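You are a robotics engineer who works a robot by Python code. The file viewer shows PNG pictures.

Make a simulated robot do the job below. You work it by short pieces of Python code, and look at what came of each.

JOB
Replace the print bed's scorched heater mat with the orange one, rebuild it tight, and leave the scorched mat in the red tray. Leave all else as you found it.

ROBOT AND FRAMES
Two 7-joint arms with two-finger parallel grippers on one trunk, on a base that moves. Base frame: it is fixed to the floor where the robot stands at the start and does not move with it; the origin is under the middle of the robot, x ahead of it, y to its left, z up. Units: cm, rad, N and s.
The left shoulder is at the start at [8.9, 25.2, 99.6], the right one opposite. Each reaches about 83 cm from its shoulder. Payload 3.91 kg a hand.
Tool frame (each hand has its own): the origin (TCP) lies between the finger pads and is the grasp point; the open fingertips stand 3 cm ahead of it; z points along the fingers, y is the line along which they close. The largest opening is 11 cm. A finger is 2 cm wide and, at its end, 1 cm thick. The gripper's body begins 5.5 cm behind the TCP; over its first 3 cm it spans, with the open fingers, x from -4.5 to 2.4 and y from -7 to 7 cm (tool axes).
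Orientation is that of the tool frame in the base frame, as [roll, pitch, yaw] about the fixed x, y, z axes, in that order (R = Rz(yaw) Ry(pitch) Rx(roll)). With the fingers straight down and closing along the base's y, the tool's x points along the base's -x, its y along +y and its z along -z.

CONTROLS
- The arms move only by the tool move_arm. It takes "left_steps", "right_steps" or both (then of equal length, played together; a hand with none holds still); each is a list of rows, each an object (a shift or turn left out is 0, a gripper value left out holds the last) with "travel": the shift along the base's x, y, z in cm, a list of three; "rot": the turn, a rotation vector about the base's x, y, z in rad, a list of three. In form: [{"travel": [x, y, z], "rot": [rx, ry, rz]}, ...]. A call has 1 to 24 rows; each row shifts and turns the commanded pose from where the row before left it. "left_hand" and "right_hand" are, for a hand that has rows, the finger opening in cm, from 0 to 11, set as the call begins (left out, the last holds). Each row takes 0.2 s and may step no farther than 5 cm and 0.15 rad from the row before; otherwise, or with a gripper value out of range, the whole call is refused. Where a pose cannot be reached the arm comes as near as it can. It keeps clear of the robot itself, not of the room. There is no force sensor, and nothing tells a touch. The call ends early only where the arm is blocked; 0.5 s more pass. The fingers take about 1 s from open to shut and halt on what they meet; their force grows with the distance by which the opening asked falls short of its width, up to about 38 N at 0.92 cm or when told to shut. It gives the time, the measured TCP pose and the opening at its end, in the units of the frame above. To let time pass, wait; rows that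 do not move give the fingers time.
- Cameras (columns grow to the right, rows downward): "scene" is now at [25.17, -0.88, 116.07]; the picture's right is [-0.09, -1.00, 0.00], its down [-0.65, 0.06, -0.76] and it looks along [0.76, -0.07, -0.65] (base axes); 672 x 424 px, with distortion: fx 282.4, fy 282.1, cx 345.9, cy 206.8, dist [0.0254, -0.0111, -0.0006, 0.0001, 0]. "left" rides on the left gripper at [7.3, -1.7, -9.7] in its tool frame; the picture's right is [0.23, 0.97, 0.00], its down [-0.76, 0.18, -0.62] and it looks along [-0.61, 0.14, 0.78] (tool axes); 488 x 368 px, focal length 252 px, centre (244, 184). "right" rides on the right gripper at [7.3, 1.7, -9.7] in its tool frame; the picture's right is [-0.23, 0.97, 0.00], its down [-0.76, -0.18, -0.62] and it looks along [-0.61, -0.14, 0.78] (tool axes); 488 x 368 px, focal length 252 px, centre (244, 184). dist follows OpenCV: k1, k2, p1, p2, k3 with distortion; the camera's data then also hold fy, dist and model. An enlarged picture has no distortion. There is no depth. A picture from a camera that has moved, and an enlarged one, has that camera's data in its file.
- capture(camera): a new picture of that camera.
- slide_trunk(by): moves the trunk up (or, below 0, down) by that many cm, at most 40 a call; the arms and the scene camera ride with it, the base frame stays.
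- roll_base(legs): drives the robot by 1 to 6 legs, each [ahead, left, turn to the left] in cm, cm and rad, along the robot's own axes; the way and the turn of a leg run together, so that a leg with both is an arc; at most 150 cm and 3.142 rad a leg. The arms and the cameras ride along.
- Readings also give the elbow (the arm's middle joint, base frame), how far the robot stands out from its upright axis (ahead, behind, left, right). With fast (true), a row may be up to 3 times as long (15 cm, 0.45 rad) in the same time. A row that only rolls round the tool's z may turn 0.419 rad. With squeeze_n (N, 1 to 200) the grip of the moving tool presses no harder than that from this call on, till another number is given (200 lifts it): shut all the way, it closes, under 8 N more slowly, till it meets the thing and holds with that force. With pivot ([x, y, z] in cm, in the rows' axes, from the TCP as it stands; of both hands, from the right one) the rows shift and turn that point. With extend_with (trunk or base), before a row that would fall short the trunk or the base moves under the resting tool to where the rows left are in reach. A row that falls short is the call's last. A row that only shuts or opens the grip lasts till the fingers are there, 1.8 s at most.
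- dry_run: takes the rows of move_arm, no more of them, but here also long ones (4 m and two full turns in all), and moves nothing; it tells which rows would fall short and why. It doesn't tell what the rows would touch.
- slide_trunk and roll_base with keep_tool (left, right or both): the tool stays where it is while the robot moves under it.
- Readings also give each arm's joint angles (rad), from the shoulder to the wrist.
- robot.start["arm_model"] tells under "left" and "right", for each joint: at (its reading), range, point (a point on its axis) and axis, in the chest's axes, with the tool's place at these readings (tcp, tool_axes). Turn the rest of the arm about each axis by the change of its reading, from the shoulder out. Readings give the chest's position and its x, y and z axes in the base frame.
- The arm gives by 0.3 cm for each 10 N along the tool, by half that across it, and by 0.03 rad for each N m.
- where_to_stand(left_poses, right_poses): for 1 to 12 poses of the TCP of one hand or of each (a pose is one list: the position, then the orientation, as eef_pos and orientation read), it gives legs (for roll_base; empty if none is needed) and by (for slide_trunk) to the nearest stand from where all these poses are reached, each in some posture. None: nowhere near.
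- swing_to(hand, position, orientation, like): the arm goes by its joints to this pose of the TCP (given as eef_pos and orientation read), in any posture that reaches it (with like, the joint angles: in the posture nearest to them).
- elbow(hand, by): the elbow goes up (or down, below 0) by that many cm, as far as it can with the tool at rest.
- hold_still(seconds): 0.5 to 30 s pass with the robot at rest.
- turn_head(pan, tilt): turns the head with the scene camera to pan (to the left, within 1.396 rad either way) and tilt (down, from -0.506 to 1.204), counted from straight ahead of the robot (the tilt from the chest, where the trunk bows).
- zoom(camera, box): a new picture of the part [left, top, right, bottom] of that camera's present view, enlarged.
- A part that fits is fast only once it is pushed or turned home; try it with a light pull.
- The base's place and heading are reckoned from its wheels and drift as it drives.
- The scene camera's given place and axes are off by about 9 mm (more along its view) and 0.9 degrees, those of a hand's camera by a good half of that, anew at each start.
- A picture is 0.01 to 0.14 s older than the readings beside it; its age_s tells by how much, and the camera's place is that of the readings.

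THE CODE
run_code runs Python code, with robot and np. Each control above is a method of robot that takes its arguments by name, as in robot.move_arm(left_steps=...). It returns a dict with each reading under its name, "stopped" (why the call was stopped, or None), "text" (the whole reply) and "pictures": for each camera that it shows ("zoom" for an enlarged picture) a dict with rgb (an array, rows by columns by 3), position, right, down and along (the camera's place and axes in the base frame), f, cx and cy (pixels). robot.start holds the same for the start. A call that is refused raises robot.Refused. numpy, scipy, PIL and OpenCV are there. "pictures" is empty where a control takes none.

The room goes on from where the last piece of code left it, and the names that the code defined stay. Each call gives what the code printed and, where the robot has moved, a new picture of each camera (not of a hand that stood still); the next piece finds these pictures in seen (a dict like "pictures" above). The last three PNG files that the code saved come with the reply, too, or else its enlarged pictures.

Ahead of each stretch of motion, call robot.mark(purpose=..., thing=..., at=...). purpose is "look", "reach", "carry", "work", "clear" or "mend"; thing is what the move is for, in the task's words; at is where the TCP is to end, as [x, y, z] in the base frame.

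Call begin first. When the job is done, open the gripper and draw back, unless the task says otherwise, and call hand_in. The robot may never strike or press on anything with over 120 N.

Request:
begin()

```text
The code runs in /workdir/runs/start0.
clock: 0.0
left_eef_pos: [52.67, 13.37, 97.03]
left_orientation: [-3.14, -0.001, 3.141]
left_width: 10.99
left_joint angles: [2.26, 0.473, -1.155, 1.63, 1.662, -2.011, 1.19]
left_elbow: [39.56, 37.89, 102.53]
right_eef_pos: [32.11, -17.37, 103.2]
right_orientation: [-3.14, 0.0, 3.141]
right_width: 11.02
right_joint angles: [2.426, 0.684, -0.955, 2.239, -0.906, 2.011, -1.375]
right_elbow: [35.06, -44.2, 107.55]
trunk travel left (down, up): [-25.5, 26.0]
robot x, y, heading: [0.05, -0.17, 0.001]
stands out: [57.5, 32.1, 45.5, 52.0]
chest position: [7.3, 0.04, 100.81]
chest axes: [[0.8094, 0.0, -0.5872], [0.0, 1.0, 0.0], [0.5872, 0.0, 0.8094]]
head pan, tilt: [-0.093, 0.705]
at 0 s; pictures: scene, right, left
```

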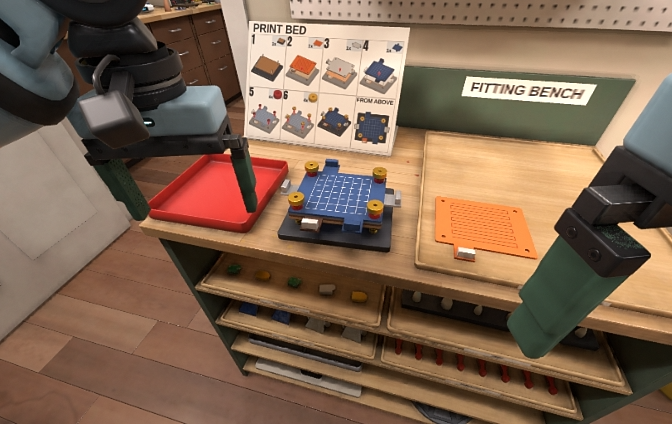

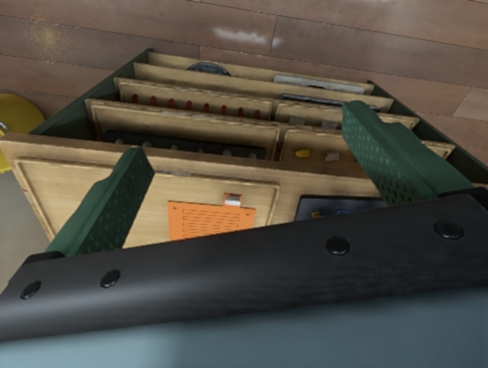

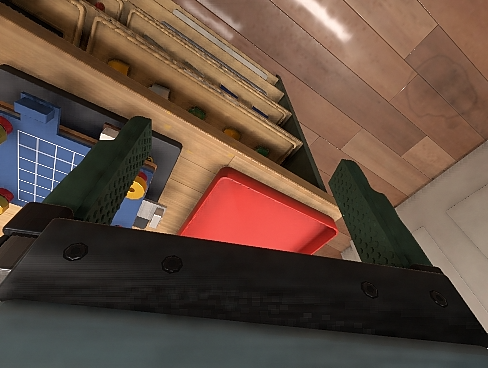

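```python
from PIL import Image
import numpy as np
def sv(p,name):
    Image.fromarray(p['rgb']).save(name)
r=robot.zoom(camera='scene',box=[240,15,415,160]); sv(r['pictures']['zoom'],'card.png')
print({k:v for k,v in r['pictures']['zoom'].items() if k!='rgb'}, r['pictures']['zoom']['rgb'].shape)
r=robot.zoom(camera='scene',box=[265,150,415,260]); sv(r['pictures']['zoom'],'bed.png'); zb=r['pictures']['zoom']
r=robot.zoom(camera='scene',box=[415,180,555,280]); sv(r['pictures']['zoom'],'mat.png'); zm=r['pictures']['zoom']
print(robot.start.keys())
print({k:v for k,v in robot.start['pictures']['scene'].items() if k!='rgb'})
print(robot.start['arm_model'])
```

```text
{'position': array([ 25.17,  -0.88, 116.07]), 'right': array([-0.0928, -0.9957,  0.    ]), 'down': array([-0.6452,  0.0601, -0.7616]), 'along': array([ 0.7584, -0.0706, -0.648 ]), 'f': 831.8, 'cx': 389.7, 'cy': 559.7, 'age_s': 0.019} (422, 672, 3)
dict_keys(['stopped', 'text', 'clock', 'left_eef_pos', 'left_orientation', 'left_width', 'left_joint angles', 'left_elbow', 'right_eef_pos', 'right_orientation', 'right_width', 'right_joint angles', 'right_elbow', 'trunk travel left (down, up)', 'robot x, y, heading', 'stands out', 'chest position', 'chest axes', 'head pan, tilt', 'pictures', 'arm_model'])
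{'position': array([ 25.17,  -0.88, 116.07]), 'right': array([-0.0928, -0.9957,  0.    ]), 'down': array([-0.6452,  0.0601, -0.7616]), 'along': array([ 0.7584, -0.0706, -0.648 ]), 'f': 282.4, 'cx': 345.9, 'cy': 206.8, 'fy': 282.1, 'dist': array([ 0.0254, -0.0111, -0.0006,  0.0001,  0.    ]), 'model': 'radial', 'age_s': 0.019}
{'left': {'at': [2.26107, 0.47298, -1.15488, 1.63049, 1.66086, -2.0101, 1.18962], 'range': [[-1.15192, 2.96706], [-0.40143, 2.56563], [-2.56563, 2.56563], [0.03491, 2.51327], [-2.86234, 2.86234], [-2.00713, 2.00713], [-3.00197, 3.00197]], 'point': [[2.0, 18.2, 0.0], [2.0, 25.2, 0.0], [8.85, 29.75, 5.66], [25.04, 37.92, 20.59], [27.33, 30.88, 27.72], [27.81, 13.33, 39.04], [31.04, 13.33, 34.59]], 'axis': [[0.0, -1.0, 0.0], [-0.6367, 0.0, 0.7711], [-0.6864, -0.4555, -0.5668], [0.7243, -0.3596, -0.5882], [-0.023, 0.8401, -0.542], [-0.7514, -0.3721, -0.5449], [-0.587, 0.0, 0.8096]], 'slides': [False, False, False, False, False, False, False], 'tcp': [38.96, 13.33, 23.66], 'tool_axes': [[-0.8096, -0.0001, -0.587], [-0.0001, 1.0, 0.0], [0.587, 0.0, -0.8096]]}, 'right': {'at': [2.42618, 0.68382, -0.95417, 2.23908, -0.90635, 2.00992, -1.37462], 'range': [[-1.15192, 2.96706], [-0.40143, 2.56563], [-2.56563, 2.56563], [0.03491, 2.51327], [-2.86234, 2.86234], [-2.00713, 2.00713], [-3.00197, 3.00197]], 'point': [[2.0, -18.2, 0.0], [2.0, -25.2, 0.0], [7.08, -31.51, 5.84], [18.63, -44.33, 21.77], [15.79, -35.91, 26.95], [7.59, -17.37, 31.97], [10.82, -17.37, 27.52]], 'axis': [[0.0, -1.0, 0.0], [0.7548, 0.0, -0.656], [0.5085, -0.6318, 0.585], [-0.8555, -0.4482, 0.2595], [-0.3922, 0.8879, 0.2406], [-0.7938, -0.1945, -0.5763], [0.5875, -0.0001, -0.8092]], 'slides': [False, False, False, False, False, False, False], 'tcp': [18.76, -17.37, 16.6], 'tool_axes': [[-0.8092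, 0.0004, -0.5875], [0.0004, 1.0, 0.0002], [0.5875, -0.0001, -0.8092]]}}
at 0 s; pictures: card.png, bed.png, mat.png
```

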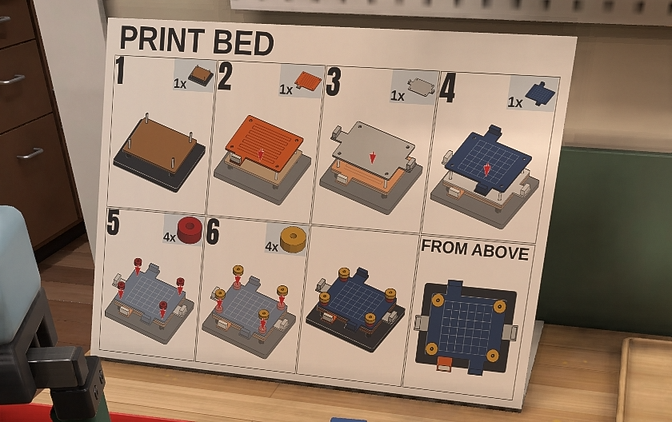

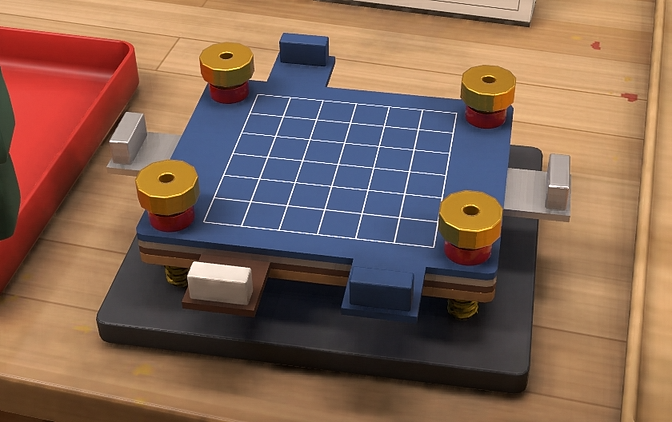

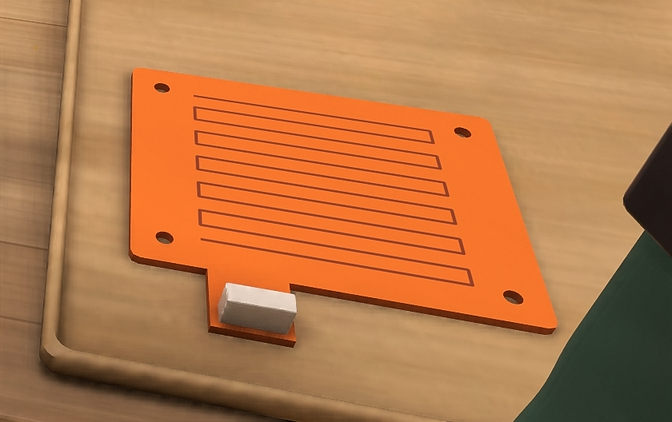

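```python
r=robot.zoom(camera='scene',box=[245,30,325,88]); sv(r['pictures']['zoom'],'card1.png')
r=robot.zoom(camera='scene',box=[320,35,405,95]); sv(r['pictures']['zoom'],'card2.png')
r=robot.zoom(camera='scene',box=[243,85,325,145]); sv(r['pictures']['zoom'],'card3.png')
```

```text
at 0 s; pictures: card1.png, card2.png, card3.png
```

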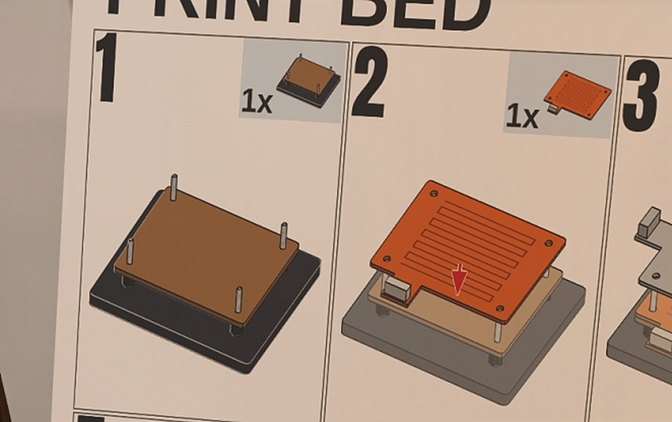

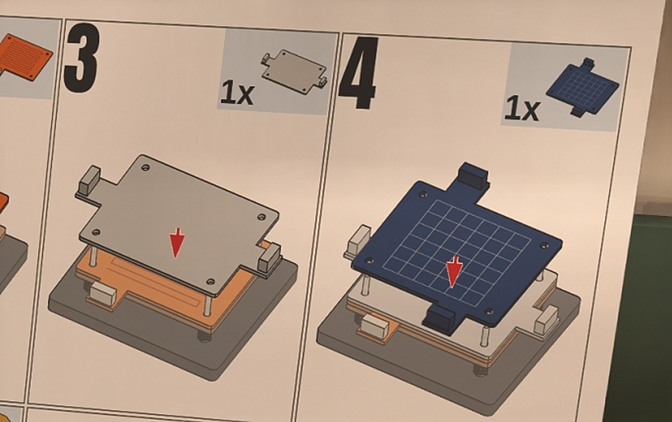

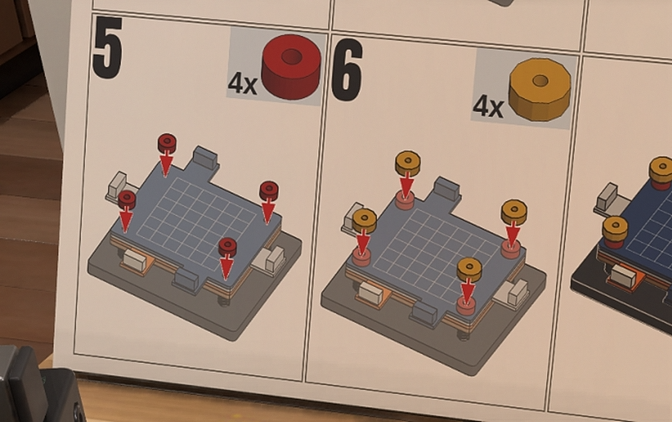

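```python
r=robot.zoom(camera='scene',box=[315,92,400,152]); sv(r['pictures']['zoom'],'card4.png')
r=robot.zoom(camera='scene',box=[272,180,352,245]); sv(r['pictures']['zoom'],'bed1.png')
r=robot.zoom(camera='scene',box=[335,180,415,255]); sv(r['pictures']['zoom'],'bed2.png')
```

```text
at 0 s; pictures: card4.png, bed1.png, bed2.png
```

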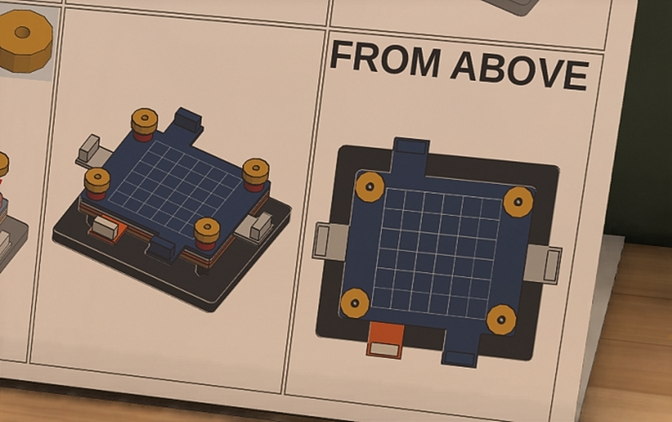

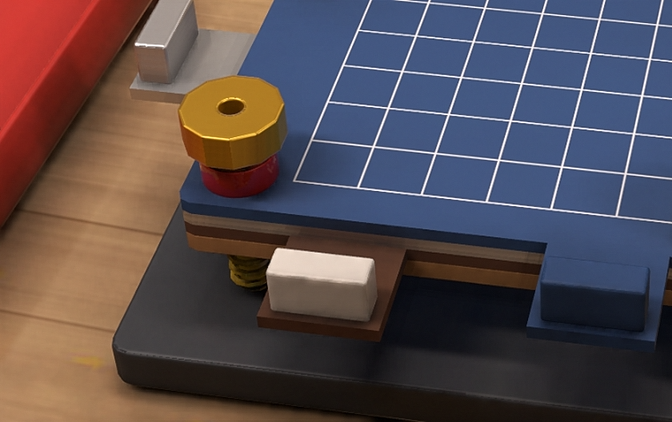

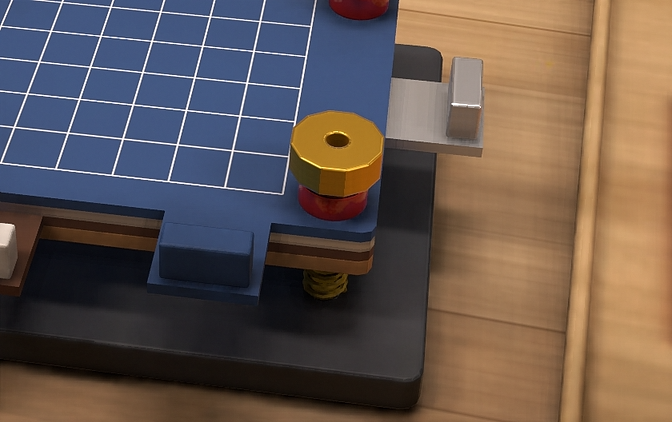

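```python
import cv2, pickle
from scipy.spatial.transform import Rotation as Rot
S0=robot.start['pictures']
def ray(p,u,v):
    if 'dist' in p and p.get('dist') is not None:
        K=np.array([[p['f'],0,p['cx']],[0,p.get('fy',p['f']),p['cy']],[0,0,1]])
        x,y=cv2.undistortPoints(np.array([[[u,v]]],float),K,np.array(p['dist'],float))[0,0]
    else:
        x=(u-p['cx'])/p['f']; y=(v-p['cy'])/p['f']
    d=np.array(p['along'])+x*np.array(p['right'])+y*np.array(p['down'])
    return np.array(p['position'],float), d/np.linalg.norm(d)
def onz(p,u,v,z):
    o,d=ray(p,u,v); return o+d*(z-o[2])/d[2]
def proj(p,X):
    X=np.atleast_2d(X)-np.array(p['position'])
    c=np.stack([X@np.array(p['right']),X@np.array(p['down']),X@np.array(p['along'])],1)
    if 'dist' in p and p.get('dist') is not None:
        K=np.array([[p['f'],0,p['cx']],[0,p.get('fy',p['f']),p['cy']],[0,0,1]])
        return cv2.projectPoints(c,np.zeros(3),np.zeros(3),K,np.array(p['dist'],float))[0][:,0]
    return np.stack([p['cx']+p['f']*c[:,0]/c[:,2],p['cy']+p['f']*c[:,1]/c[:,2]],1)
def tri(obs):
    A=np.zeros((3,3));b=np.zeros(3);R=[]
    for p,u,v in obs:
        o,d=ray(p,u,v);M=np.eye(3)-np.outer(d,d);A+=M;b+=M@o;R.append((M,o))
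    X=np.linalg.solve(A,b)
    return X,[round(float(np.linalg.norm(M@(X-o))),2) for M,o in R]
def zm_(cam,box,name=None):
    p=robot.zoom(camera=cam,box=[float(b) for b in box])['pictures']['zoom']
    if name: sv(p,name)
    return p
zl=zm_('left',[0,60,200,240],'zl.png')
zr=zm_('right',[150,170,380,260],'zr.png')
for p in (zl,zr): print({k:v for k,v in p.items() if k!='rgb'},p['rgb'].shape)
print({k:v for k,v in zb.items() if k!='rgb'})
```

```text
{'position': array([ 45.39,  11.39, 106.78]), 'right': array([-2.257e-01,  9.742e-01, -9.000e-04]), 'down': array([0.7622, 0.1772, 0.6225]), 'along': array([ 0.6067,  0.1398, -0.7826]), 'f': 514.4, 'cx': 498.8, 'cy': 253.5, 'age_s': 0.03} (368, 488, 3)
{'position': array([ 24.72, -15.68, 112.85]), 'right': array([ 0.2273,  0.9738, -0.0025]), 'down': array([ 0.7615, -0.1762,  0.6238]), 'along': array([ 0.607 , -0.1437, -0.7816]), 'f': 533.9, 'cx': 199.4, 'cy': 118.2, 'age_s': 0.016} (368, 488, 3)
{'position': array([ 25.17,  -0.88, 116.07]), 'right': array([-0.0928, -0.9957,  0.    ]), 'down': array([-0.6452,  0.0601, -0.7616]), 'along': array([ 0.7584, -0.0706, -0.648 ]), 'f': 1083.9, 'cx': 358.4, 'cy': 217.9, 'age_s': 0.019}
at 0 s; pictures: zl.png, zr.png
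```

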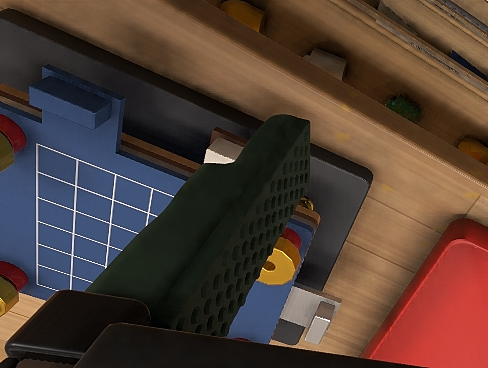

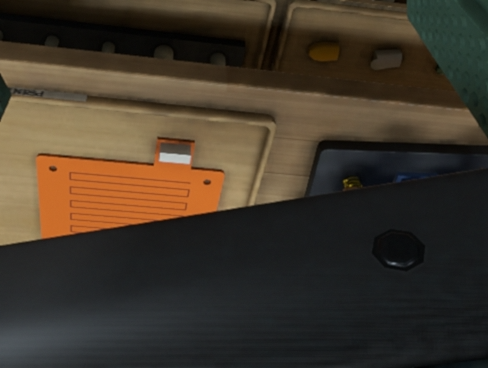

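```python
print('grid NR',tri([(zb,434,246),(zl,37,144)]))
print('grid FR',tri([(zb,456,113),(zl,37,286)]))
print('nut NL',tri([(zb,166,178),(zl,269,265)]))
print('mat NL',tri([(zm,164,237),(zr,206,182)]))
print('mat NR',tri([(zm,513,297),(zr,53,168)]))
for z in (76,78,80):
    print(z,[onz(zb,u,v,z).round(2) for u,v in [(434,246),(456,113),(257,95),(204,221)]])
```

```text
grid NR (array([61.3498439 , -7.78661411, 83.66553283]), [0.36, 0.36])
grid FR (array([ 70.94964828, -10.27292431,  84.16394402]), [0.38, 0.38])
nut NL (array([63.99180068,  3.96880347, 86.45650202]), [0.45, 0.45])
mat NL (array([ 62.39619887, -23.89149974,  74.93515621]), [0.07, 0.07])
mat NR (array([ 57.35393039, -38.26775517,  74.78031158]), [0.16, 0.16])
76 [array([69.29, -9.19, 76.  ]), array([ 81.86, -12.47,  76.  ]), array([85.12,  0.24, 76.  ]), array([72.61,  3.52, 76.  ])]
78 [array([67.09, -8.78, 78.  ]), array([ 79.03, -11.89,  78.  ]), array([82.12,  0.19, 78.  ]), array([70.24,  3.3 , 78.  ])]
80 [array([64.88, -8.36, 80.  ]), array([ 76.2 , -11.31,  80.  ]), array([79.13,  0.13, 80.  ]), array([67.87,  3.08, 80.  ])]
at 0 s; pictures: none, as the robot has not moved
```

```python
sc=S0['scene']
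zt=79.5
for n,(u,v) in dict(benchNL=(139,226),benchNR=(600,313),trayNL=(415,266),trayFL=(426,131),trayFR=(594,146),redNL=(150,216),redNR=(246,229),redFR=(288,166),redFL=(208,156),cardL=(247,138),cardR=(392,155),baseNL=(278,238),baseNR=(390,252)).items():
    print(n,onz(sc,u,v,zt).round(1))
for n,(u,v) in dict(NL=(166,178),NR=(469,210),FR=(488,79),FL=(226,55)).items():
    print('nut',n,onz(zb,u,v,86.2).round(2))
for n,(u,v) in dict(NL=(164,237),NR=(513,297),FR=(462,132),FL=(162,88)).items():
    print('mat',n,onz(zm,u,v,80.3).round(2))
print([onz(zb,u,v,83.8).round(2) for u,v in [(434,246),(456,113),(257,95),(204,221)]])
yaw=np.pi-0.25
L=[[64,4,88,np.pi,0,yaw],[74,1,88,np.pi,0,yaw],[66,22,86,np.pi,0,yaw]]
R=[[61,-9,88,np.pi,0,yaw],[71,-12,88,np.pi,0,yaw],[72,-35,83,np.pi,0,yaw],[54,-25,83,np.pi,0,yaw]]
r=robot.where_to_stand(left_poses=L,right_poses=R); print(r['text'])
```

```text
benchNL [66.1 33.4 79.5]
benchNR [ 42.3 -37.5  79.5]
trayNL [ 52.4 -14.5  79.5]
trayFL [ 99.7 -31.2  79.5]
trayFR [ 86.4 -72.   79.5]
redNL [68.7 32.6 79.5]
redNR [63.4 13.9 79.5]
redFR [84.3  7.6 79.5]
redFL [90.8 27.8 79.5]
cardL [100.   19.8  79.5]
cardR [ 87.1 -18.4  79.5]
baseNL [60.6  7.9 79.5]
baseNR [ 55.6 -11.2  79.5]
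nut NL [63.65  4.13 86.2 ]
nut NR [60.21 -8.91 86.2 ]
nut FR [ 70.21 -11.59  86.2 ]
nut FL [73.69  1.47 86.2 ]
mat NL [ 57.62 -20.93  80.3 ]
mat NR [ 53.22 -33.37  80.3 ]
mat FR [ 62.73 -36.7   80.3 ]
mat FL [ 67.06 -24.27  80.3 ]
[array([60.7 , -7.57, 83.8 ]), array([ 70.82, -10.21,  83.8 ]), array([7.345e+01, 2.000e-02, 8.380e+01]), array([63.38,  2.66, 83.8 ])]
legs: [[15.0, -7.5, 0.0]]
by: 0.0
at 0 s; pictures: scene
```

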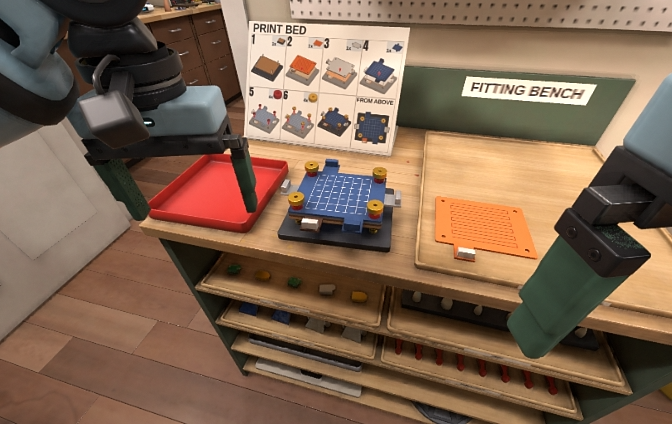

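```python
AM=robot.start['arm_model']
def fk(hand,q):
    m=AM[hand]; R=np.eye(3); t=np.zeros(3); pts=[]
    for i in range(7):
        ax=np.array(m['axis'][i]); ax=ax/np.linalg.norm(ax); p=np.array(m['point'][i])
        pts.append(R@p+t)
        Ri=Rot.from_rotvec(ax*(q[i]-m['at'][i])).as_matrix()
        t=R@(p-Ri@p)+t; R=R@Ri
    return R@np.array(m['tcp'])+t, R@np.array(m['tool_axes']).T, pts
Cp=np.array(robot.start['chest position']); CA=np.array(robot.start['chest axes']).T
for h in ('left','right'):
    p,R,_=fk(h,robot.start[h+'_joint angles']); print(Cp+CA@p,(CA@R).round(2))
from scipy.optimize import least_squares
def Rdown(psi):  # psi=0: default orientation, positive = turned to the left
    return Rot.from_euler('z',psi).as_matrix()@np.diag([-1.,1,-1])
def ik(hand,P,Rw,base=(0,0,0),q0=None,Cp_=None,CA_=None,free7=True):
    Cp_=Cp if Cp_ is None else Cp_; CA_=CA if CA_ is None else CA_
    Rb=Rot.from_euler('z',base[2]).as_matrix()
    Pc=CA_.T@(Rb.T@(np.array(P)-[base[0],base[1],0])-Cp_); Rc=CA_.T@Rb.T@Rw
    rg=np.array(AM[hand]['range']).copy()
    if free7: rg[6]=[-7,7]
    q0=np.array(AM[hand]['at']) if q0 is None else np.array(q0)
    q0=np.clip(q0,rg[:,0]+1e-3,rg[:,1]-1e-3)
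    def f(q):
        p,R,_=fk(hand,q)
        return np.r_[p-Pc,30*Rot.from_matrix(R@Rc.T).as_rotvec(),0.05*(q-q0)[:6]]
    s=least_squares(f,q0,bounds=(rg[:,0],rg[:,1]))
    p,R,pts=fk(hand,s.x)
    return s.x,np.linalg.norm(s.fun[:6]),Rb@(Cp_+CA_@pts[3])+[base[0],base[1],0]
nb=np.array([0.948,-0.318,0]); lb=np.array([0.318,0.948,0])
def B(a,b,z): return nb*a+lb*b+[0,0,z]
for a0,b0 in ((17,15),(16,18)):
    base=(*B(a0,b0,0)[:2],-0.29); print(base)
    for h,n,P,psi in [('right','FL',B(69.4,24.8,88),0),('right','FLup',B(69.4,24.8,95),0),('right','NL',B(59,24,88),0),('right','NR',B(59.8,10.7,88),0),('right','park',B(82,-2,82),0),('right','park2',B(79,12,82),0),('right','grey',B(84,-38,82),0),('right','mat',B(57,-3,82.5),1.57),('right','blue',B(57,-31,82.5),1.57),('left','mat',B(55,22,86),-1.57),('left','tray',B(58,47,83),-1.57)]:
        q,e,el=ik(h,P,Rdown(psi-0.27),base); print(h,n,q.round(2),round(e,2),el.round(0))
```

```text
[52.71009752 13.38511256 97.03321958] [[-1. -0. -0.]
 [-0.  1.  0.]
 [ 0.  0. -1.]]
[ 32.23636562 -17.35631275 103.21045083] [[-1.  0. -0.]
 [ 0.  1. -0.]
 [ 0. -0. -1.]]
(np.float64(20.886), np.float64(8.814), -0.29)
right FL [ 2.29 -0.05 -1.47  1.25 -1.51  1.69 -1.85] 0.0 [ 55. -23. 103.]
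right FLup [ 2.41 -0.08 -1.41  1.16 -1.43  1.79 -1.89] 0.0 [ 55. -22. 107.]
right NL [ 2.26  0.02 -1.42  1.68 -1.49  1.72 -1.5 ] 0.0 [ 55. -25. 102.]
right NR [ 2.19  0.41 -1.33  2.   -1.48  1.79 -1.56] 0.0 [ 50. -37. 100.]
right park [ 2.16  0.48 -1.45  1.23 -1.64  1.65 -2.42] 0.0 [ 48. -39.  99.]
right park2 [ 2.18  0.2  -1.5   1.17 -1.61  1.63 -2.19] 0.0 [ 53. -31.  99.]
right grey [ 2.21  0.7  -1.53  0.44 -1.62  1.6  -3.43] 0.0 [ 43. -44. 100.]
right mat [ 2.    0.87 -1.29  2.32 -1.57  1.75 -3.3 ] 0.0 [ 38. -47.  96.]
right blue [ 2.05  1.64 -1.37  2.11 -1.53  1.61 -4.26] 0.0 [ 13. -50. 100.]
left mat [ 2.06  0.39 -1.26  2.16  1.61 -1.86  0.2 ] 0.0 [70. 31. 96.]
left tray [ 1.97  1.19 -1.23  2.23  1.58 -1.73 -0.52] 0.0 [59. 55. 97.]
(np.float64(20.892), np.float64(11.975999999999999), -0.29)
right FL [ 2.28  0.03 -1.45  1.31 -1.52  1.71 -1.88] 0.0 [ 55. -22. 103.]
right FLup [ 2.4   0.01 -1.4   1.23 -1.44  1.8  -1.91] 0.0 [ 54. -21. 107.]
right NL [ 2.25  0.11 -1.4   1.74 -1.49  1.73 -1.52] 0.0 [ 54. -25. 102.]
right NR [ 2.17  0.5  -1.31  2.03 -1.48  1.8  -1.62] 0.0 [ 48. -36. 100.]
right park [ 2.16  0.51 -1.45  1.19 -1.64  1.65 -2.49] 0.0 [ 48. -37.  99.]
right park2 [ 2.18  0.26 -1.49  1.18 -1.62  1.63 -2.24] 0.0 [ 52. -29.  99.]
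right grey [ 2.21  0.61 -1.43  0.19 -1.72  1.58 -3.59] 1.49 [ 45. -39. 100.]
right mat [ 2.    0.97 -1.27  2.31 -1.57  1.74 -3.41] 0.0 [ 35. -45.  96.]
right blue [ 2.05  1.64 -1.37  2.01 -1.54  1.61 -4.36] 0.0 [ 13. -47. 100.]
left mat [ 2.07  0.3  -1.28  2.06  1.58 -1.85  0.2 ] 0.0 [70. 31. 96.]
left tray [ 1.97  1.08 -1.22  2.21  1.57 -1.75 -0.44] 0.0 [62. 55. 96.]
at 0 s; pictures: none, as the robot has not moved
```

```python
robot.mark(purpose='look',thing='floor between the base and the bench',at=[32.1,-17.4,103.2])
r=robot.turn_head(pan=-0.09,tilt=1.15); print(r['text'])
p=r['pictures'].get('scene') or robot.capture(camera='scene')['pictures']['scene']
S1=p; print({k:v for k,v in p.items() if k!='rgb'})
```

```text
clock: 1.0
left_eef_pos: [52.67, 13.37, 97.03]
left_orientation: [-3.14, -0.001, 3.141]
left_width: 10.99
left_joint angles: [2.26, 0.473, -1.155, 1.63, 1.662, -2.011, 1.19]
left_elbow: [39.56, 37.89, 102.53]
right_eef_pos: [32.11, -17.37, 103.2]
right_orientation: [-3.14, 0.0, 3.141]
right_width: 11.02
right_joint angles: [2.426, 0.684, -0.955, 2.239, -0.906, 2.011, -1.375]
right_elbow: [35.06, -44.2, 107.55]
trunk travel left (down, up): [-25.5, 26.0]
robot x, y, heading: [0.05, -0.17, 0.001]
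stands out: [57.5, 32.1, 45.5, 52.0]
chest position: [7.3, 0.04, 100.81]
chest axes: [[0.8094, 0.0, -0.5872], [0.0, 1.0, 0.0], [0.5872, 0.0, 0.8094]]
head pan, tilt: [-0.093, 0.735]
cut short: leg 1
{'position': array([ 25.03,  -0.86, 115.79]), 'right': array([-0.0928, -0.9957,  0.    ]), 'down': array([-0.6673,  0.0622, -0.7422]), 'along': array([ 0.739 , -0.0688, -0.6702]), 'f': 282.4, 'cx': 345.9, 'cy': 206.8, 'fy': 282.1, 'dist': array([ 0.0254, -0.0111, -0.0006,  0.0001,  0.    ]), 'model': 'radial', 'age_s': 0.038}
at 1 s; pictures: scene
```

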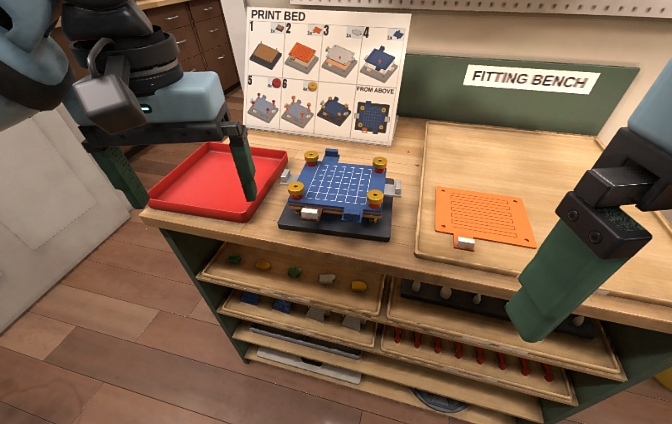

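```python
print(r['stopped'])
th=-0.29; D=B(16.5,15,0)[:2]
c,s=np.cos(-th/2),np.sin(-th/2)
leg=np.array([[c,-s],[s,c]])@D/(np.sin(th/2)/(th/2))
print(D,leg)
robot.mark(purpose='reach',thing='print bed',at=[46,-17,103])
r=robot.roll_base(legs=[[float(leg[0]),float(leg[1]),th]]); print(r['text'])
```

```text
None
[20.412  8.973] [18.96765998 11.8697659 ]
clock: 3.1
left_eef_pos: [74.8, 5.69, 97.01]
left_orientation: [-3.141, -0.001, 2.839]
left_width: 10.99
left_joint angles: [2.262, 0.473, -1.155, 1.63, 1.662, -2.011, 1.19]
left_elbow: [69.36, 33.3, 102.69]
right_eef_pos: [45.94, -17.34, 103.11]
right_orientation: [3.14, 0.001, 2.838]
right_width: 11.02
right_joint angles: [2.426, 0.684, -0.955, 2.239, -0.906, 2.011, -1.375]
right_elbow: [40.81, -43.86, 107.16]
trunk travel left (down, up): [-25.5, 26.0]
robot x, y, heading: [20.54, 8.73, -0.3]
stands out: [57.5, 32.1, 45.5, 52.0]
chest position: [27.28, 6.58, 100.69]
chest axes: [[0.7728, -0.2404, -0.5874], [0.2969, 0.9549, -0.0002], [0.5609, -0.1743, 0.8093]]
head pan, tilt: [-0.093, 0.735]
at 3 s; pictures: scene, right, left
```

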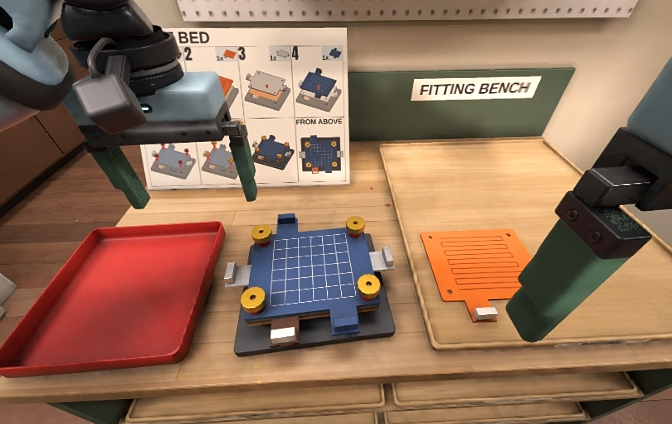

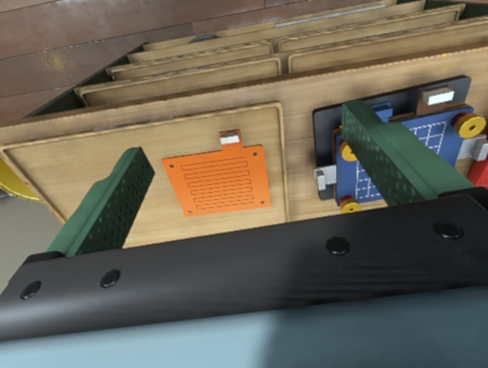

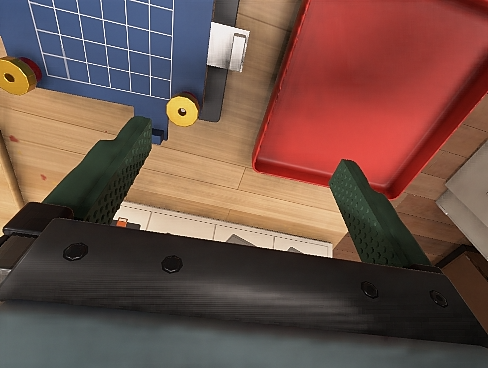

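```python
R1=r
A_sc=zm_('scene',[220,205,405,360],'a_sc.png')
A_l=zm_('left',[0,0,255,150],'a_l.png')
A_r=zm_('right',[305,70,488,220],'a_r.png')
def tool(r,h):
    return np.array(r[h+'_eef_pos']),Rot.from_euler('xyz',r[h+'_orientation']).as_matrix()
def camR(p): return np.array([p['right'],p['down'],p['along']]).T
for rr,pics in ((robot.start,S0),(R1,seen)):
    for h in ('left','right'):
        P,Rm=tool(rr,h); p=pics[h]
        print(h,(Rm.T@(p['position']-P)).round(2),(Rm.T@camR(p)).T.round(4).tolist())
print(A_l['position'],seen['left']['position'],A_sc['position'],A_sc['rgb'].shape)
print(R1['left_eef_pos'],type(R1['left_eef_pos']))
```

```text
left [ 7.29 -2.   -9.74] [[0.2263, 0.9741, -0.0004], [-0.7615, 0.1767, -0.6235], [-0.6074, 0.1414, 0.7818]]
right [ 7.39  1.67 -9.65] [[-0.2267, 0.9739, 0.0009], [-0.7616, -0.1767, -0.6235], [-0.6071, -0.1421, 0.7818]]
left [ 7.51 -1.79 -9.71] [[0.2297, 0.9733, -0.0], [-0.7604, 0.1795, -0.6242], [-0.6075, 0.1433, 0.7813]]
right [ 7.19  1.64 -9.82] [[-0.2267, 0.974, 0.0014], [-0.7619, -0.1764, -0.6233], [-0.6068, -0.1424, 0.782]]
[ 67.11   6.22 106.73] [ 67.11   6.22 106.73] [ 44.06   0.5  115.79] (422, 672, 3)
[74.8, 5.69, 97.01] <class 'list'>
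at 3 s; pictures: a_sc.png, a_l.png, a_r.png
```

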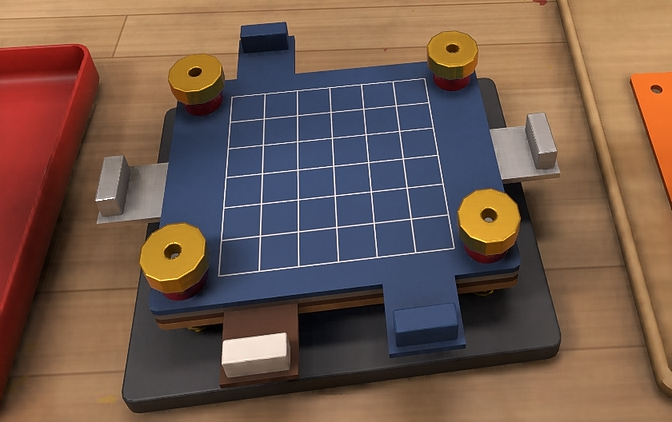

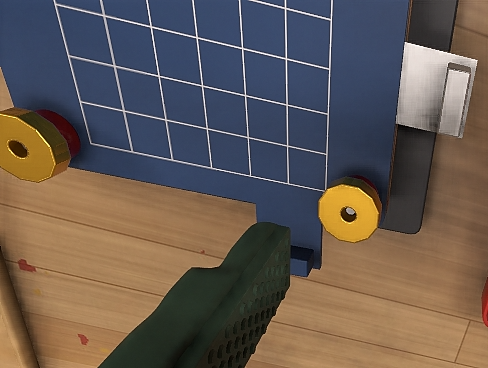

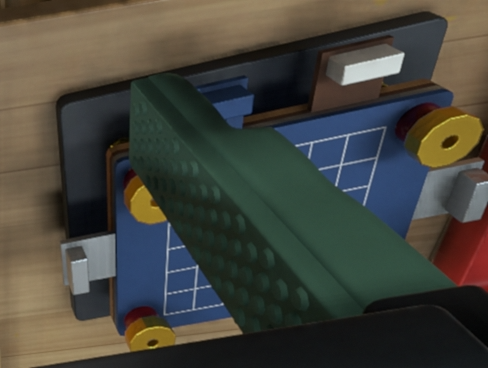

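```python
for h in ('left','right'):
    print(h,(camR(S1).T@(S0[h]['position']-S1['position'])).round(3),(camR(seen['scene']).T@(seen[h]['position']-seen['scene']['position'])).round(3))
    print(Rot.from_matrix((camR(S1).T@camR(S0[h])).T@(camR(seen['scene']).T@camR(seen[h]))).as_rotvec().round(4))
from scipy import ndimage as ndi
def gridfit(p,seed,show=None,wh=None):
    """seed: {(i,j):(u,v)} i=0..6 near->far, j=0..6 right->left. returns {(i,j):(u,v)}"""
    img=p['rgb'].astype(float); g=img[...,0]
    H,_=cv2.findHomography(np.array(list(seed.keys()),float),np.array(list(seed.values()),float))
    def hp(H,q):
        q=np.atleast_2d(q); w=np.c_[q,np.ones(len(q))]@H.T; return w[:,:2]/w[:,2:]
    for it in range(3):
        obs=[]
        for axis in (0,1):
            for k in range(7):
                for t in np.concatenate([c+np.array([.25,.4,.6,.75]) for c in range(6)]):
                    offs=np.linspace(-.2,.2,41)
                    q=np.c_[k+offs,np.full(41,t)] if axis==0 else np.c_[np.full(41,t),k+offs]
                    uv=hp(H,q)
                    if uv[:,0].min()<1 or uv[:,1].min()<1 or uv[:,0].max()>g.shape[1]-2 or uv[:,1].max()>g.shape[0]-2: continue
                    pr=ndi.map_coordinates(g,uv[:,::-1].T,order=1); pb=ndi.map_coordinates(img[...,2],uv[:,::-1].T,order=1); pg=ndi.map_coordinates(img[...,1],uv[:,::-1].T,order=1)
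                    if not(pb[0]>1.25*pr[0] and pb[-1]>1.25*pr[-1] and pb[0]>1.1*pg[0] and pb[-1]>1.1*pg[-1]): continue
                    base=max(pr[:3].mean(),pr[-3:].mean()); w=pr-base
                    if w.max()<25: continue
                    w=np.clip(w-0.35*w.max(),0,None)
                    obs.append((axis,k,(w[:,None]*uv).sum(0)/w.sum()))
        ax=np.array([o[0] for o in obs]);kk=np.array([o[1] for o in obs]);uv=np.array([o[2] for o in obs])
        Hi=np.linalg.inv(H);Hi/=Hi[2,2]
        def f(x):
            q=hp(np.r_[x,1].reshape(3,3),uv); return q[np.arange(len(q)),ax]-kk
        s=least_squares(f,Hi.ravel()[:8],loss='soft_l1',f_scale=0.01,x_scale=np.abs(Hi.ravel()[:8])+1e-4)
        H=np.linalg.inv(np.r_[s.x,1].reshape(3,3))
    q=hp(np.linalg.inv(H),uv)
    out={}
    for i in range(7):
        for j in range(7):
            if (np.linalg.norm(q-[i,j],axis=1)<0.5).sum()>=3: out[(i,j)]=hp(H,[i,j])[0]
    print('grid',len(obs),'rms cells',np.sqrt(np.mean(s.fun**2)).round(4),len(out))
    return out
G={}
G['A_sc']=gridfit(A_sc,{(0,0):(454,248),(6,0):(425,79),(6,6):(233,95),(0,6):(219,275)})
G['A_l']=gridfit(A_l,{(6,0):(90,143),(6,6):(326,190),(3,0):(59,5),(2,6):(331,18)})
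G['A_r']=gridfit(A_r,{(0,6):(386,126),(6,0):(164,314),(3,0):(166,250),(2,6):(374,185),(0,4):(311,142)})
for k in G: print(k,{a:b.round(1).tolist() for a,b in G[k].items() if a[0] in(0,6) and a[1] in (0,6)})
```

```text
left [-14.087  -6.137  20.242] [-14.139  -6.073  20.232]
[-0.0013  0.0024 -0.0018]
right [14.785  1.467  2.761] [14.788  1.274  2.861]
[-0.0002  0.0015  0.0032]
grid 332 rms cells 0.0052 48
grid 197 rms cells 0.0038 29
grid 78 rms cells 0.005 13
A_sc {(0, 6): [218.4, 275.6], (6, 0): [424.2, 78.2], (6, 6): [231.6, 96.6]}
A_l {(6, 0): [90.5, 143.0], (6, 6): [325.1, 191.0]}
A_r {(0, 6): [385.1, 126.7], (6, 0): [164.3, 314.2]}
at 3 s; pictures: none, as the robot has not moved
```

```python
G['zb']=gridfit(zb,{(0,0):(434,246),(6,0):(456,113),(6,6):(257,95),(0,6):(204,221)})
G['zl']=gridfit(zl,{(0,0):(37,144),(6,0):(37,286),(0,2):(115,174),(3,1):(74,234)})
OBS=[]   # (cam, shotkey, pic, ptname, u, v, sigma_px)
def slim(p): return {k:v for k,v in p.items() if k!='rgb'}
def addobs(cam,key,p,pts,sig=1.0):
    for n,(u,v) in pts.items(): OBS.append((cam,key,slim(p),n,float(u),float(v),sig))
def addgrid(cam,key,p,g,name='g',sig=1.0):
    addobs(cam,key,p,{(name,)+k:v for k,v in g.items()},sig)
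addgrid('scene','s0',zb,G['zb']); addgrid('left','s0',zl,G['zl'])
addgrid('scene','a',A_sc,G['A_sc']); addgrid('left','a',A_l,G['A_l']); addgrid('right','a',A_r,G['A_r'])
addobs('scene','s0',zb,dict(nNL=(166,178),nNR=(469,210),nFR=(488,79),nFL=(226,55)),1.2)
addobs('left','s0',zl,dict(nNL=(269,265)),1.2)
addobs('scene','a',A_sc,dict(nNL=(172.5,251),nNR=(489,215),nFR=(452.5,48),nFL=(194.5,72)),1.2)
addobs('left','a',A_l,dict(nFR=(17,149),nFL=(348.5,214)),1.2)
addobs('right','a',A_r,dict(nNL=(449,141),nFR=(152,343)),1.2)
addobs('scene','s0',zm,dict(mNL=(164,237),mNR=(513,297),mFR=(462,132),mFL=(162,88)),1.2)
addobs('right','s0',zr,dict(mNL=(206,182),mNR=(53,168)),1.2)
A_sm=zm_('scene',[410,215,550,335],'a_sm.png')
A_rm=zm_('right',[150,115,290,225],'a_rm.png')
SOL={}
def rv(v): return Rot.from_rotvec(v).as_matrix()
def solveBA(verbose=True,extra=None):
    cams=['scene','left','right']
    shots=sorted({(o[0],o[1]) for o in OBS})
    free=sorted({o[3] for o in OBS if isinstance(o[3],str)})
    grids=sorted({o[3][0] for o in OBS if not isinstance(o[3],str)})
    idx={};x0=[]
    def add(k,v):
        v=np.array(SOL.get(k,v),float); idx[k]=slice(len(x0),len(x0)+len(v)); x0.extend(v)
    for c in cams: add(('cam',c),np.zeros(6))
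    for s in shots: add(('shot',)+s,np.zeros(6))
    add('drift',np.zeros(3)); add('cell',[1.75])
    for g in grids: add(('grid',g),[67,-3.7,83.8,-0.26])
    for n in free:
        oo=[(o[2],o[4],o[5]) for o in OBS if o[3]==n]
        add(('pt',n),tri(oo)[0] if len({(o[0],o[1]) for o in OBS if o[3]==n})>1 else onz(*oo[0],83))
    groups={}
    for o in OBS:
        p=o[2]; _,d=ray(p,o[4],o[5]); dc=np.linalg.solve(camR(p),d)
        groups.setdefault((o[0],o[1]),dict(p=p,n=[],xy=[],w=[]))
        g=groups[(o[0],o[1])]; g['n'].append(o[3]); g['xy'].append(dc[:2]/dc[2]); g['w'].append(p['f']/o[6])
    def point(x,n):
        if isinstance(n,str): return x[idx[('pt',n)]]
        gx=x[idx[('grid',n[0])]]; c=x[idx['cell']][0]; a,b=(n[1]-3)*c,(n[2]-3)*c
        return np.array([gx[0]+a*np.cos(gx[3])-b*np.sin(gx[3]),gx[1]+a*np.sin(gx[3])+b*np.cos(gx[3]),gx[2]])
    names={o[3] for o in OBS}
    def f(x,parts=False):
        res=[];pp={};PT={n:point(x,n) for n in names}
        for (c,k),g in groups.items():
            m=x[idx[('cam',c)]]; s=x[idx[('shot',c,k)]]
            R0=camR(g['p']); pos=g['p']['position']+R0@(m[:3]+s[:3]); R=R0@rv(m[3:]+s[3:])
            if k=='s0':
                d=x[idx['drift']]; Rd=rv([0,0,d[2]]); pos=Rd@pos+[d[0],d[1],0]; R=Rd@R
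            X=(np.array([PT[n] for n in g['n']])-pos)@R
            e=(X[:,:2]/X[:,2:]-np.array(g['xy']))*np.array(g['w'])[:,None]
            res.append(e.ravel()); pp[(c,k)]=e
            res.append(s/np.array([.08]*3+[.0015]*3))
        for c in cams:
            sg=np.array([.45,.45,.8,.01,.01,.01])*(1 if c=='scene' else .6)
            res.append(x[idx[('cam',c)]]/sg)
        res.append(x[idx['drift']]/[1,1,.02])
        if extra: res.append(extra(lambda k:x[idx[k]]))
        return pp if parts else np.concatenate(res)
    s=least_squares(f,np.array(x0),x_scale='jac',loss='soft_l1',f_scale=2.5)
    cov=np.linalg.pinv(s.jac.T@s.jac); sd=np.sqrt(np.diag(cov))
    for k,sl in idx.items(): SOL[k]=s.x[sl].copy()
    if verbose:
        for k,sl in idx.items():
            if k[0]!='shot': print(k,s.x[sl].round(4 if k[0] in('cam','grid') else 2),'+-',sd[sl].round(3))
        print({k:(round(float(np.sqrt((e**2).mean())),2),np.abs(SOL[('shot',)+k][:3]).max().round(2)) for k,e in f(s.x,True).items()})
np.set_printoptions(suppress=True,linewidth=160)
solveBA()
```

```text
grid 329 rms cells 0.0064 48
Traceback (most recent call last):
  File "code12", line 2, in <module>
    G['zl']=gridfit(zl,{(0,0):(37,144),(6,0):(37,286),(0,2):(115,174),(3,1):(74,234)})
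            ~~~~~~~^^^^^^^^^^^^^^^^^^^^^^^^^^^^^^^^^^^^^^^^^^^^^^^^^^^^^^^^^^^^^^^^^^^
  File "code11", line 30, in gridfit
    s=least_squares(f,Hi.ravel()[:8],loss='soft_l1',f_scale=0.01,x_scale=np.abs(Hi.ravel()[:8])+1e-4)
  File "code11", line 29, in f
    q=hp(np.r_[x,1].reshape(3,3),uv); return q[np.arange(len(q)),ax]-kk
  File "code11", line 10, in hp
    q=np.atleast_2d(q); w=np.c_[q,np.ones(len(q))]@H.T; return w[:,:2]/w[:,2:]
                          ~~~~~~~~~~~~~~~~~~~~~~~~^~~~
ValueError: matmul: Input operand 1 has a mismatch in its core dimension 0, with gufunc signature (n?,k),(k,m?)->(n?,m?) (size 3 is different from 1)
at 3 s; pictures: none, as the robot has not moved
```

```python
G['zl']={(0,0):(37,144),(0,1):(77,159),(0,2):(115,174)}
OBS=[]   # (cam, shotkey, pic, ptname, u, v, sigma_px)
def slim(p): return {k:v for k,v in p.items() if k!='rgb'}
def addobs(cam,key,p,pts,sig=1.0):
    for n,(u,v) in pts.items(): OBS.append((cam,key,slim(p),n,float(u),float(v),sig))
def addgrid(cam,key,p,g,name='g',sig=1.0):
    addobs(cam,key,p,{(name,)+k:v for k,v in g.items()},sig)
addgrid('scene','s0',zb,G['zb']); addgrid('left','s0',zl,G['zl'],sig=1.5)
addgrid('scene','a',A_sc,G['A_sc']); addgrid('left','a',A_l,G['A_l']); addgrid('right','a',A_r,G['A_r'])
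addobs('scene','s0',zb,dict(nNL=(166,178),nNR=(469,210),nFR=(488,79),nFL=(226,55)),1.2)
addobs('left','s0',zl,dict(nNL=(269,265)),1.2)
addobs('scene','a',A_sc,dict(nNL=(172.5,251),nNR=(489,215),nFR=(452.5,48),nFL=(194.5,72)),1.2)
addobs('left','a',A_l,dict(nFR=(17,149),nFL=(348.5,214)),1.2)
addobs('right','a',A_r,dict(nNL=(449,141),nFR=(152,343)),1.2)
addobs('scene','s0',zm,dict(mNL=(164,237),mNR=(513,297),mFR=(462,132),mFL=(162,88)),1.2)
addobs('right','s0',zr,dict(mNL=(206,182),mNR=(53,168)),1.2)
A_sm=zm_('scene',[410,215,550,335],'a_sm.png')
A_rm=zm_('right',[150,115,290,225],'a_rm.png')
SOL={}
def rv(v): return Rot.from_rotvec(v).as_matrix()
def solveBA(verbose=True,extra=None):
    cams=['scene','left','right']
    shots=sorted({(o[0],o[1]) for o in OBS})
    free=sorted({o[3] for o in OBS if isinstance(o[3],str)})
    grids=sorted({o[3][0] for o in OBS if not isinstance(o[3],str)})
    idx={};x0=[]
    def add(k,v):
        v=np.array(SOL.get(k,v),float); idx[k]=slice(len(x0),len(x0)+len(v)); x0.extend(v)
    for c in cams: add(('cam',c),np.zeros(6))
    for s in shots: add(('shot',)+s,np.zeros(6))
    add('drift',np.zeros(3)); add('cell',[1.75])
    for g in grids: add(('grid',g),[67,-3.7,83.8,-0.26])
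    for n in free:
        oo=[(o[2],o[4],o[5]) for o in OBS if o[3]==n]
        add(('pt',n),tri(oo)[0] if len({(o[0],o[1]) for o in OBS if o[3]==n})>1 else onz(*oo[0],83))
    groups={}
    for o in OBS:
        p=o[2]; _,d=ray(p,o[4],o[5]); dc=np.linalg.solve(camR(p),d)
        groups.setdefault((o[0],o[1]),dict(p=p,n=[],xy=[],w=[]))
        g=groups[(o[0],o[1])]; g['n'].append(o[3]); g['xy'].append(dc[:2]/dc[2]); g['w'].append(p['f']/o[6])
    def point(x,n):
        if isinstance(n,str): return x[idx[('pt',n)]]
        gx=x[idx[('grid',n[0])]]; c=x[idx['cell']][0]; a,b=(n[1]-3)*c,(n[2]-3)*c
        return np.array([gx[0]+a*np.cos(gx[3])-b*np.sin(gx[3]),gx[1]+a*np.sin(gx[3])+b*np.cos(gx[3]),gx[2]])
    names={o[3] for o in OBS}
    def f(x,parts=False):
        res=[];pp={};PT={n:point(x,n) for n in names}
        for (c,k),g in groups.items():
            m=x[idx[('cam',c)]]; s=x[idx[('shot',c,k)]]
            R0=camR(g['p']); pos=g['p']['position']+R0@(m[:3]+s[:3]); R=R0@rv(m[3:]+s[3:])
            if k=='s0':
                d=x[idx['drift']]; Rd=rv([0,0,d[2]]); pos=Rd@pos+[d[0],d[1],0]; R=Rd@R
            X=(np.array([PT[n] for n in g['n']])-pos)@R
            e=(X[:,:2]/X[:,2:]-np.array(g['xy']))*np.array(g['w'])[:,None]
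            res.append(e.ravel()); pp[(c,k)]=e
            res.append(s/np.array([.08]*3+[.0015]*3))
        for c in cams:
            sg=np.array([.45,.45,.8,.01,.01,.01])*(1 if c=='scene' else .6)
            res.append(x[idx[('cam',c)]]/sg)
        res.append(x[idx['drift']]/[1,1,.02])
        if extra: res.append(extra(lambda k:x[idx[k]]))
        return pp if parts else np.concatenate(res)
    s=least_squares(f,np.array(x0),x_scale='jac',loss='soft_l1',f_scale=2.5,max_nfev=40)
    cov=np.linalg.pinv(s.jac.T@s.jac); sd=np.sqrt(np.diag(cov))
    for k,sl in idx.items(): SOL[k]=s.x[sl].copy()
    if verbose:
        for k,sl in idx.items():
            if k[0]!='shot': print(k,s.x[sl].round(4 if k[0] in('cam','grid') else 2),'+-',sd[sl].round(3))
        print({k:(round(float(np.sqrt((e**2).mean())),2),float(np.abs(SOL[('shot',)+k][:3]).max().round(2))) for k,e in f(s.x,True).items()})
np.set_printoptions(suppress=True,linewidth=160)
solveBA()
```

```text
('cam', 'scene') [ 0.0766 -0.1706  0.511   0.0017  0.014   0.0109] +- [0.237 0.235 0.333 0.002 0.004 0.004]
('cam', 'left') [ 0.0997 -0.1103 -0.024   0.0032  0.0021  0.0015] +- [0.237 0.228 0.369 0.005 0.004 0.004]
('cam', 'right') [-0.0264  0.0706 -0.053  -0.0029  0.0032 -0.0027] +- [0.251 0.218 0.329 0.004 0.005 0.004]
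drift [-0.23  0.18 -0.01] +- [0.287 0.219 0.003]
cell [1.81] +- [0.025]
('grid', 'g') [68.3849 -4.9946 82.8553 -0.2819] +- [0.355 0.22  0.509 0.005]
('pt', 'mFL') [ 36.43  -7.48 106.38] +- [0.229 0.243 0.227]
('pt', 'mFR') [117.06 -92.56  26.95] +- [0.497 0.451 0.321]
('pt', 'mNL') [ 59.9  -23.44  77.42] +- [0.669 0.518 0.855]
('pt', 'mNR') [ 54.93 -36.82  77.33] +- [0.707 0.907 0.989]
('pt', 'nFL') [75.45  0.24 85.2 ] +- [0.434 0.228 0.492]
('pt', 'nFR') [ 71.58 -13.17  85.2 ] +- [0.392 0.27  0.483]
('pt', 'nNL') [65.2   3.2  85.17] +- [0.335 0.227 0.489]
('pt', 'nNR') [ 61.23 -10.14  85.3 ] +- [0.326 0.25  0.506]
{('scene', 's0'): (0.1, 0.02), ('left', 's0'): (0.19, 0.02), ('scene', 'a'): (0.09, 0.02), ('left', 'a'): (0.07, 0.02), ('right', 'a'): (0.21, 0.01), ('right', 's0'): (0.17, 0.02)}
at 3 s; pictures: a_sm.png, a_rm.png
```

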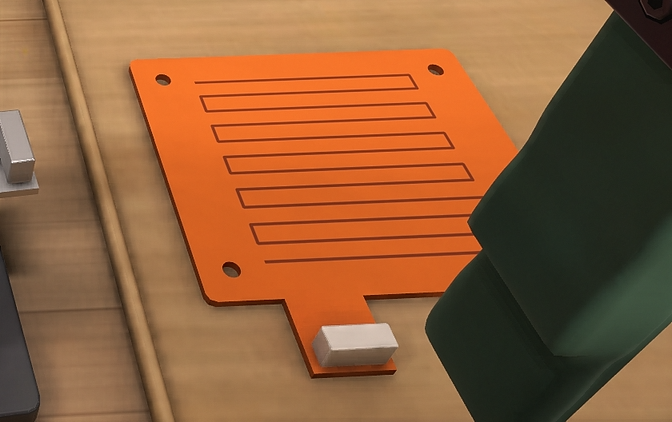

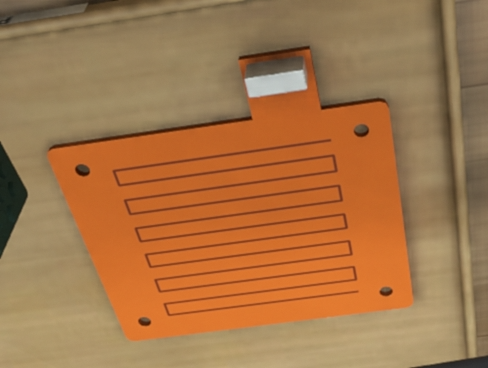

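```python
addobs('scene','a',A_sm,dict(mFL=(162.5,79.5),mFR=(435,70),mNL=(231.5,269)),1.2)
addobs('right','a',A_rm,dict(mNL=(361.5,130),mNR=(82.5,169.5),mFR=(145,321.5),mFL=(386,291.5)),1.2)
for k in ('mFL','mFR'): SOL.pop(('pt',k))
solveBA()
def cor(cam,p,key=None):
    m=SOL[('cam',cam)]+(SOL.get(('shot',cam,key),0) if key else 0)
    R0=camR(p); R=R0@rv(m[3:]); q=dict(p); q['position']=p['position']+R0@m[:3]
    q['right'],q['down'],q['along']=R.T
    return q
P=lambda n:SOL[('pt',n)]
for a,b in (('nNL','nNR'),('nFL','nFR'),('nNL','nFL'),('nNR','nFR'),('mNL','mNR'),('mFL','mFR'),('mNL','mFL'),('mNR','mFR')): print(a,b,np.linalg.norm(P(a)-P(b)).round(2))
A1=zm_('scene',[228,270,312,350],'a1.png')
A2=zm_('scene',[320,265,404,345],'a2.png')
A3=zm_('left',[150,75,230,135],'a3.png')
```

```text
('cam', 'scene') [-0.0343 -0.1678  0.4725  0.0019  0.0161  0.0114] +- [0.227 0.23  0.332 0.002 0.004 0.003]
('cam', 'left') [ 0.1128 -0.1265 -0.1013  0.0033  0.001   0.0025] +- [0.238 0.227 0.368 0.005 0.004 0.004]
('cam', 'right') [-0.0671  0.0993  0.0545 -0.0016  0.0084 -0.0011] +- [0.252 0.215 0.322 0.004 0.005 0.004]
drift [-0.13  0.24 -0.01] +- [0.281 0.206 0.003]
cell [1.8] +- [0.025]
('grid', 'g') [68.3129 -4.93   82.9893 -0.2833] +- [0.352 0.219 0.501 0.004]
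('pt', 'mFL') [ 69.19 -26.73  78.22] +- [0.413 0.425 0.589]
('pt', 'mFR') [ 64.18 -39.69  78.3 ] +- [0.395 0.616 0.606]
('pt', 'mNL') [ 59.15 -22.86  78.35] +- [0.304 0.359 0.57 ]
('pt', 'mNR') [ 54.15 -35.81  78.41] +- [0.327 0.557 0.623]
('pt', 'nFL') [75.36  0.28 85.32] +- [0.43  0.229 0.485]
('pt', 'nFR') [ 71.49 -13.08  85.33] +- [0.386 0.268 0.476]
('pt', 'nNL') [65.16  3.24 85.28] +- [0.334 0.226 0.483]
('pt', 'nNR') [ 61.18 -10.04  85.42] +- [0.323 0.246 0.499]
{('scene', 's0'): (0.11, 0.03), ('left', 's0'): (0.18, 0.02), ('scene', 'a'): (0.11, 0.03), ('left', 'a'): (0.07, 0.01), ('right', 'a'): (0.21, 0.03), ('right', 's0'): (0.34, 0.03)}
nNL nNR 13.87
nFL nFR 13.91
nNL nFL 10.62
nNR nFR 10.75
mNL mNR 13.89
mFL mFR 13.89
mNL mFL 10.76
mNR mFR 10.75
at 3 s; pictures: a1.png, a2.png, a3.png
```

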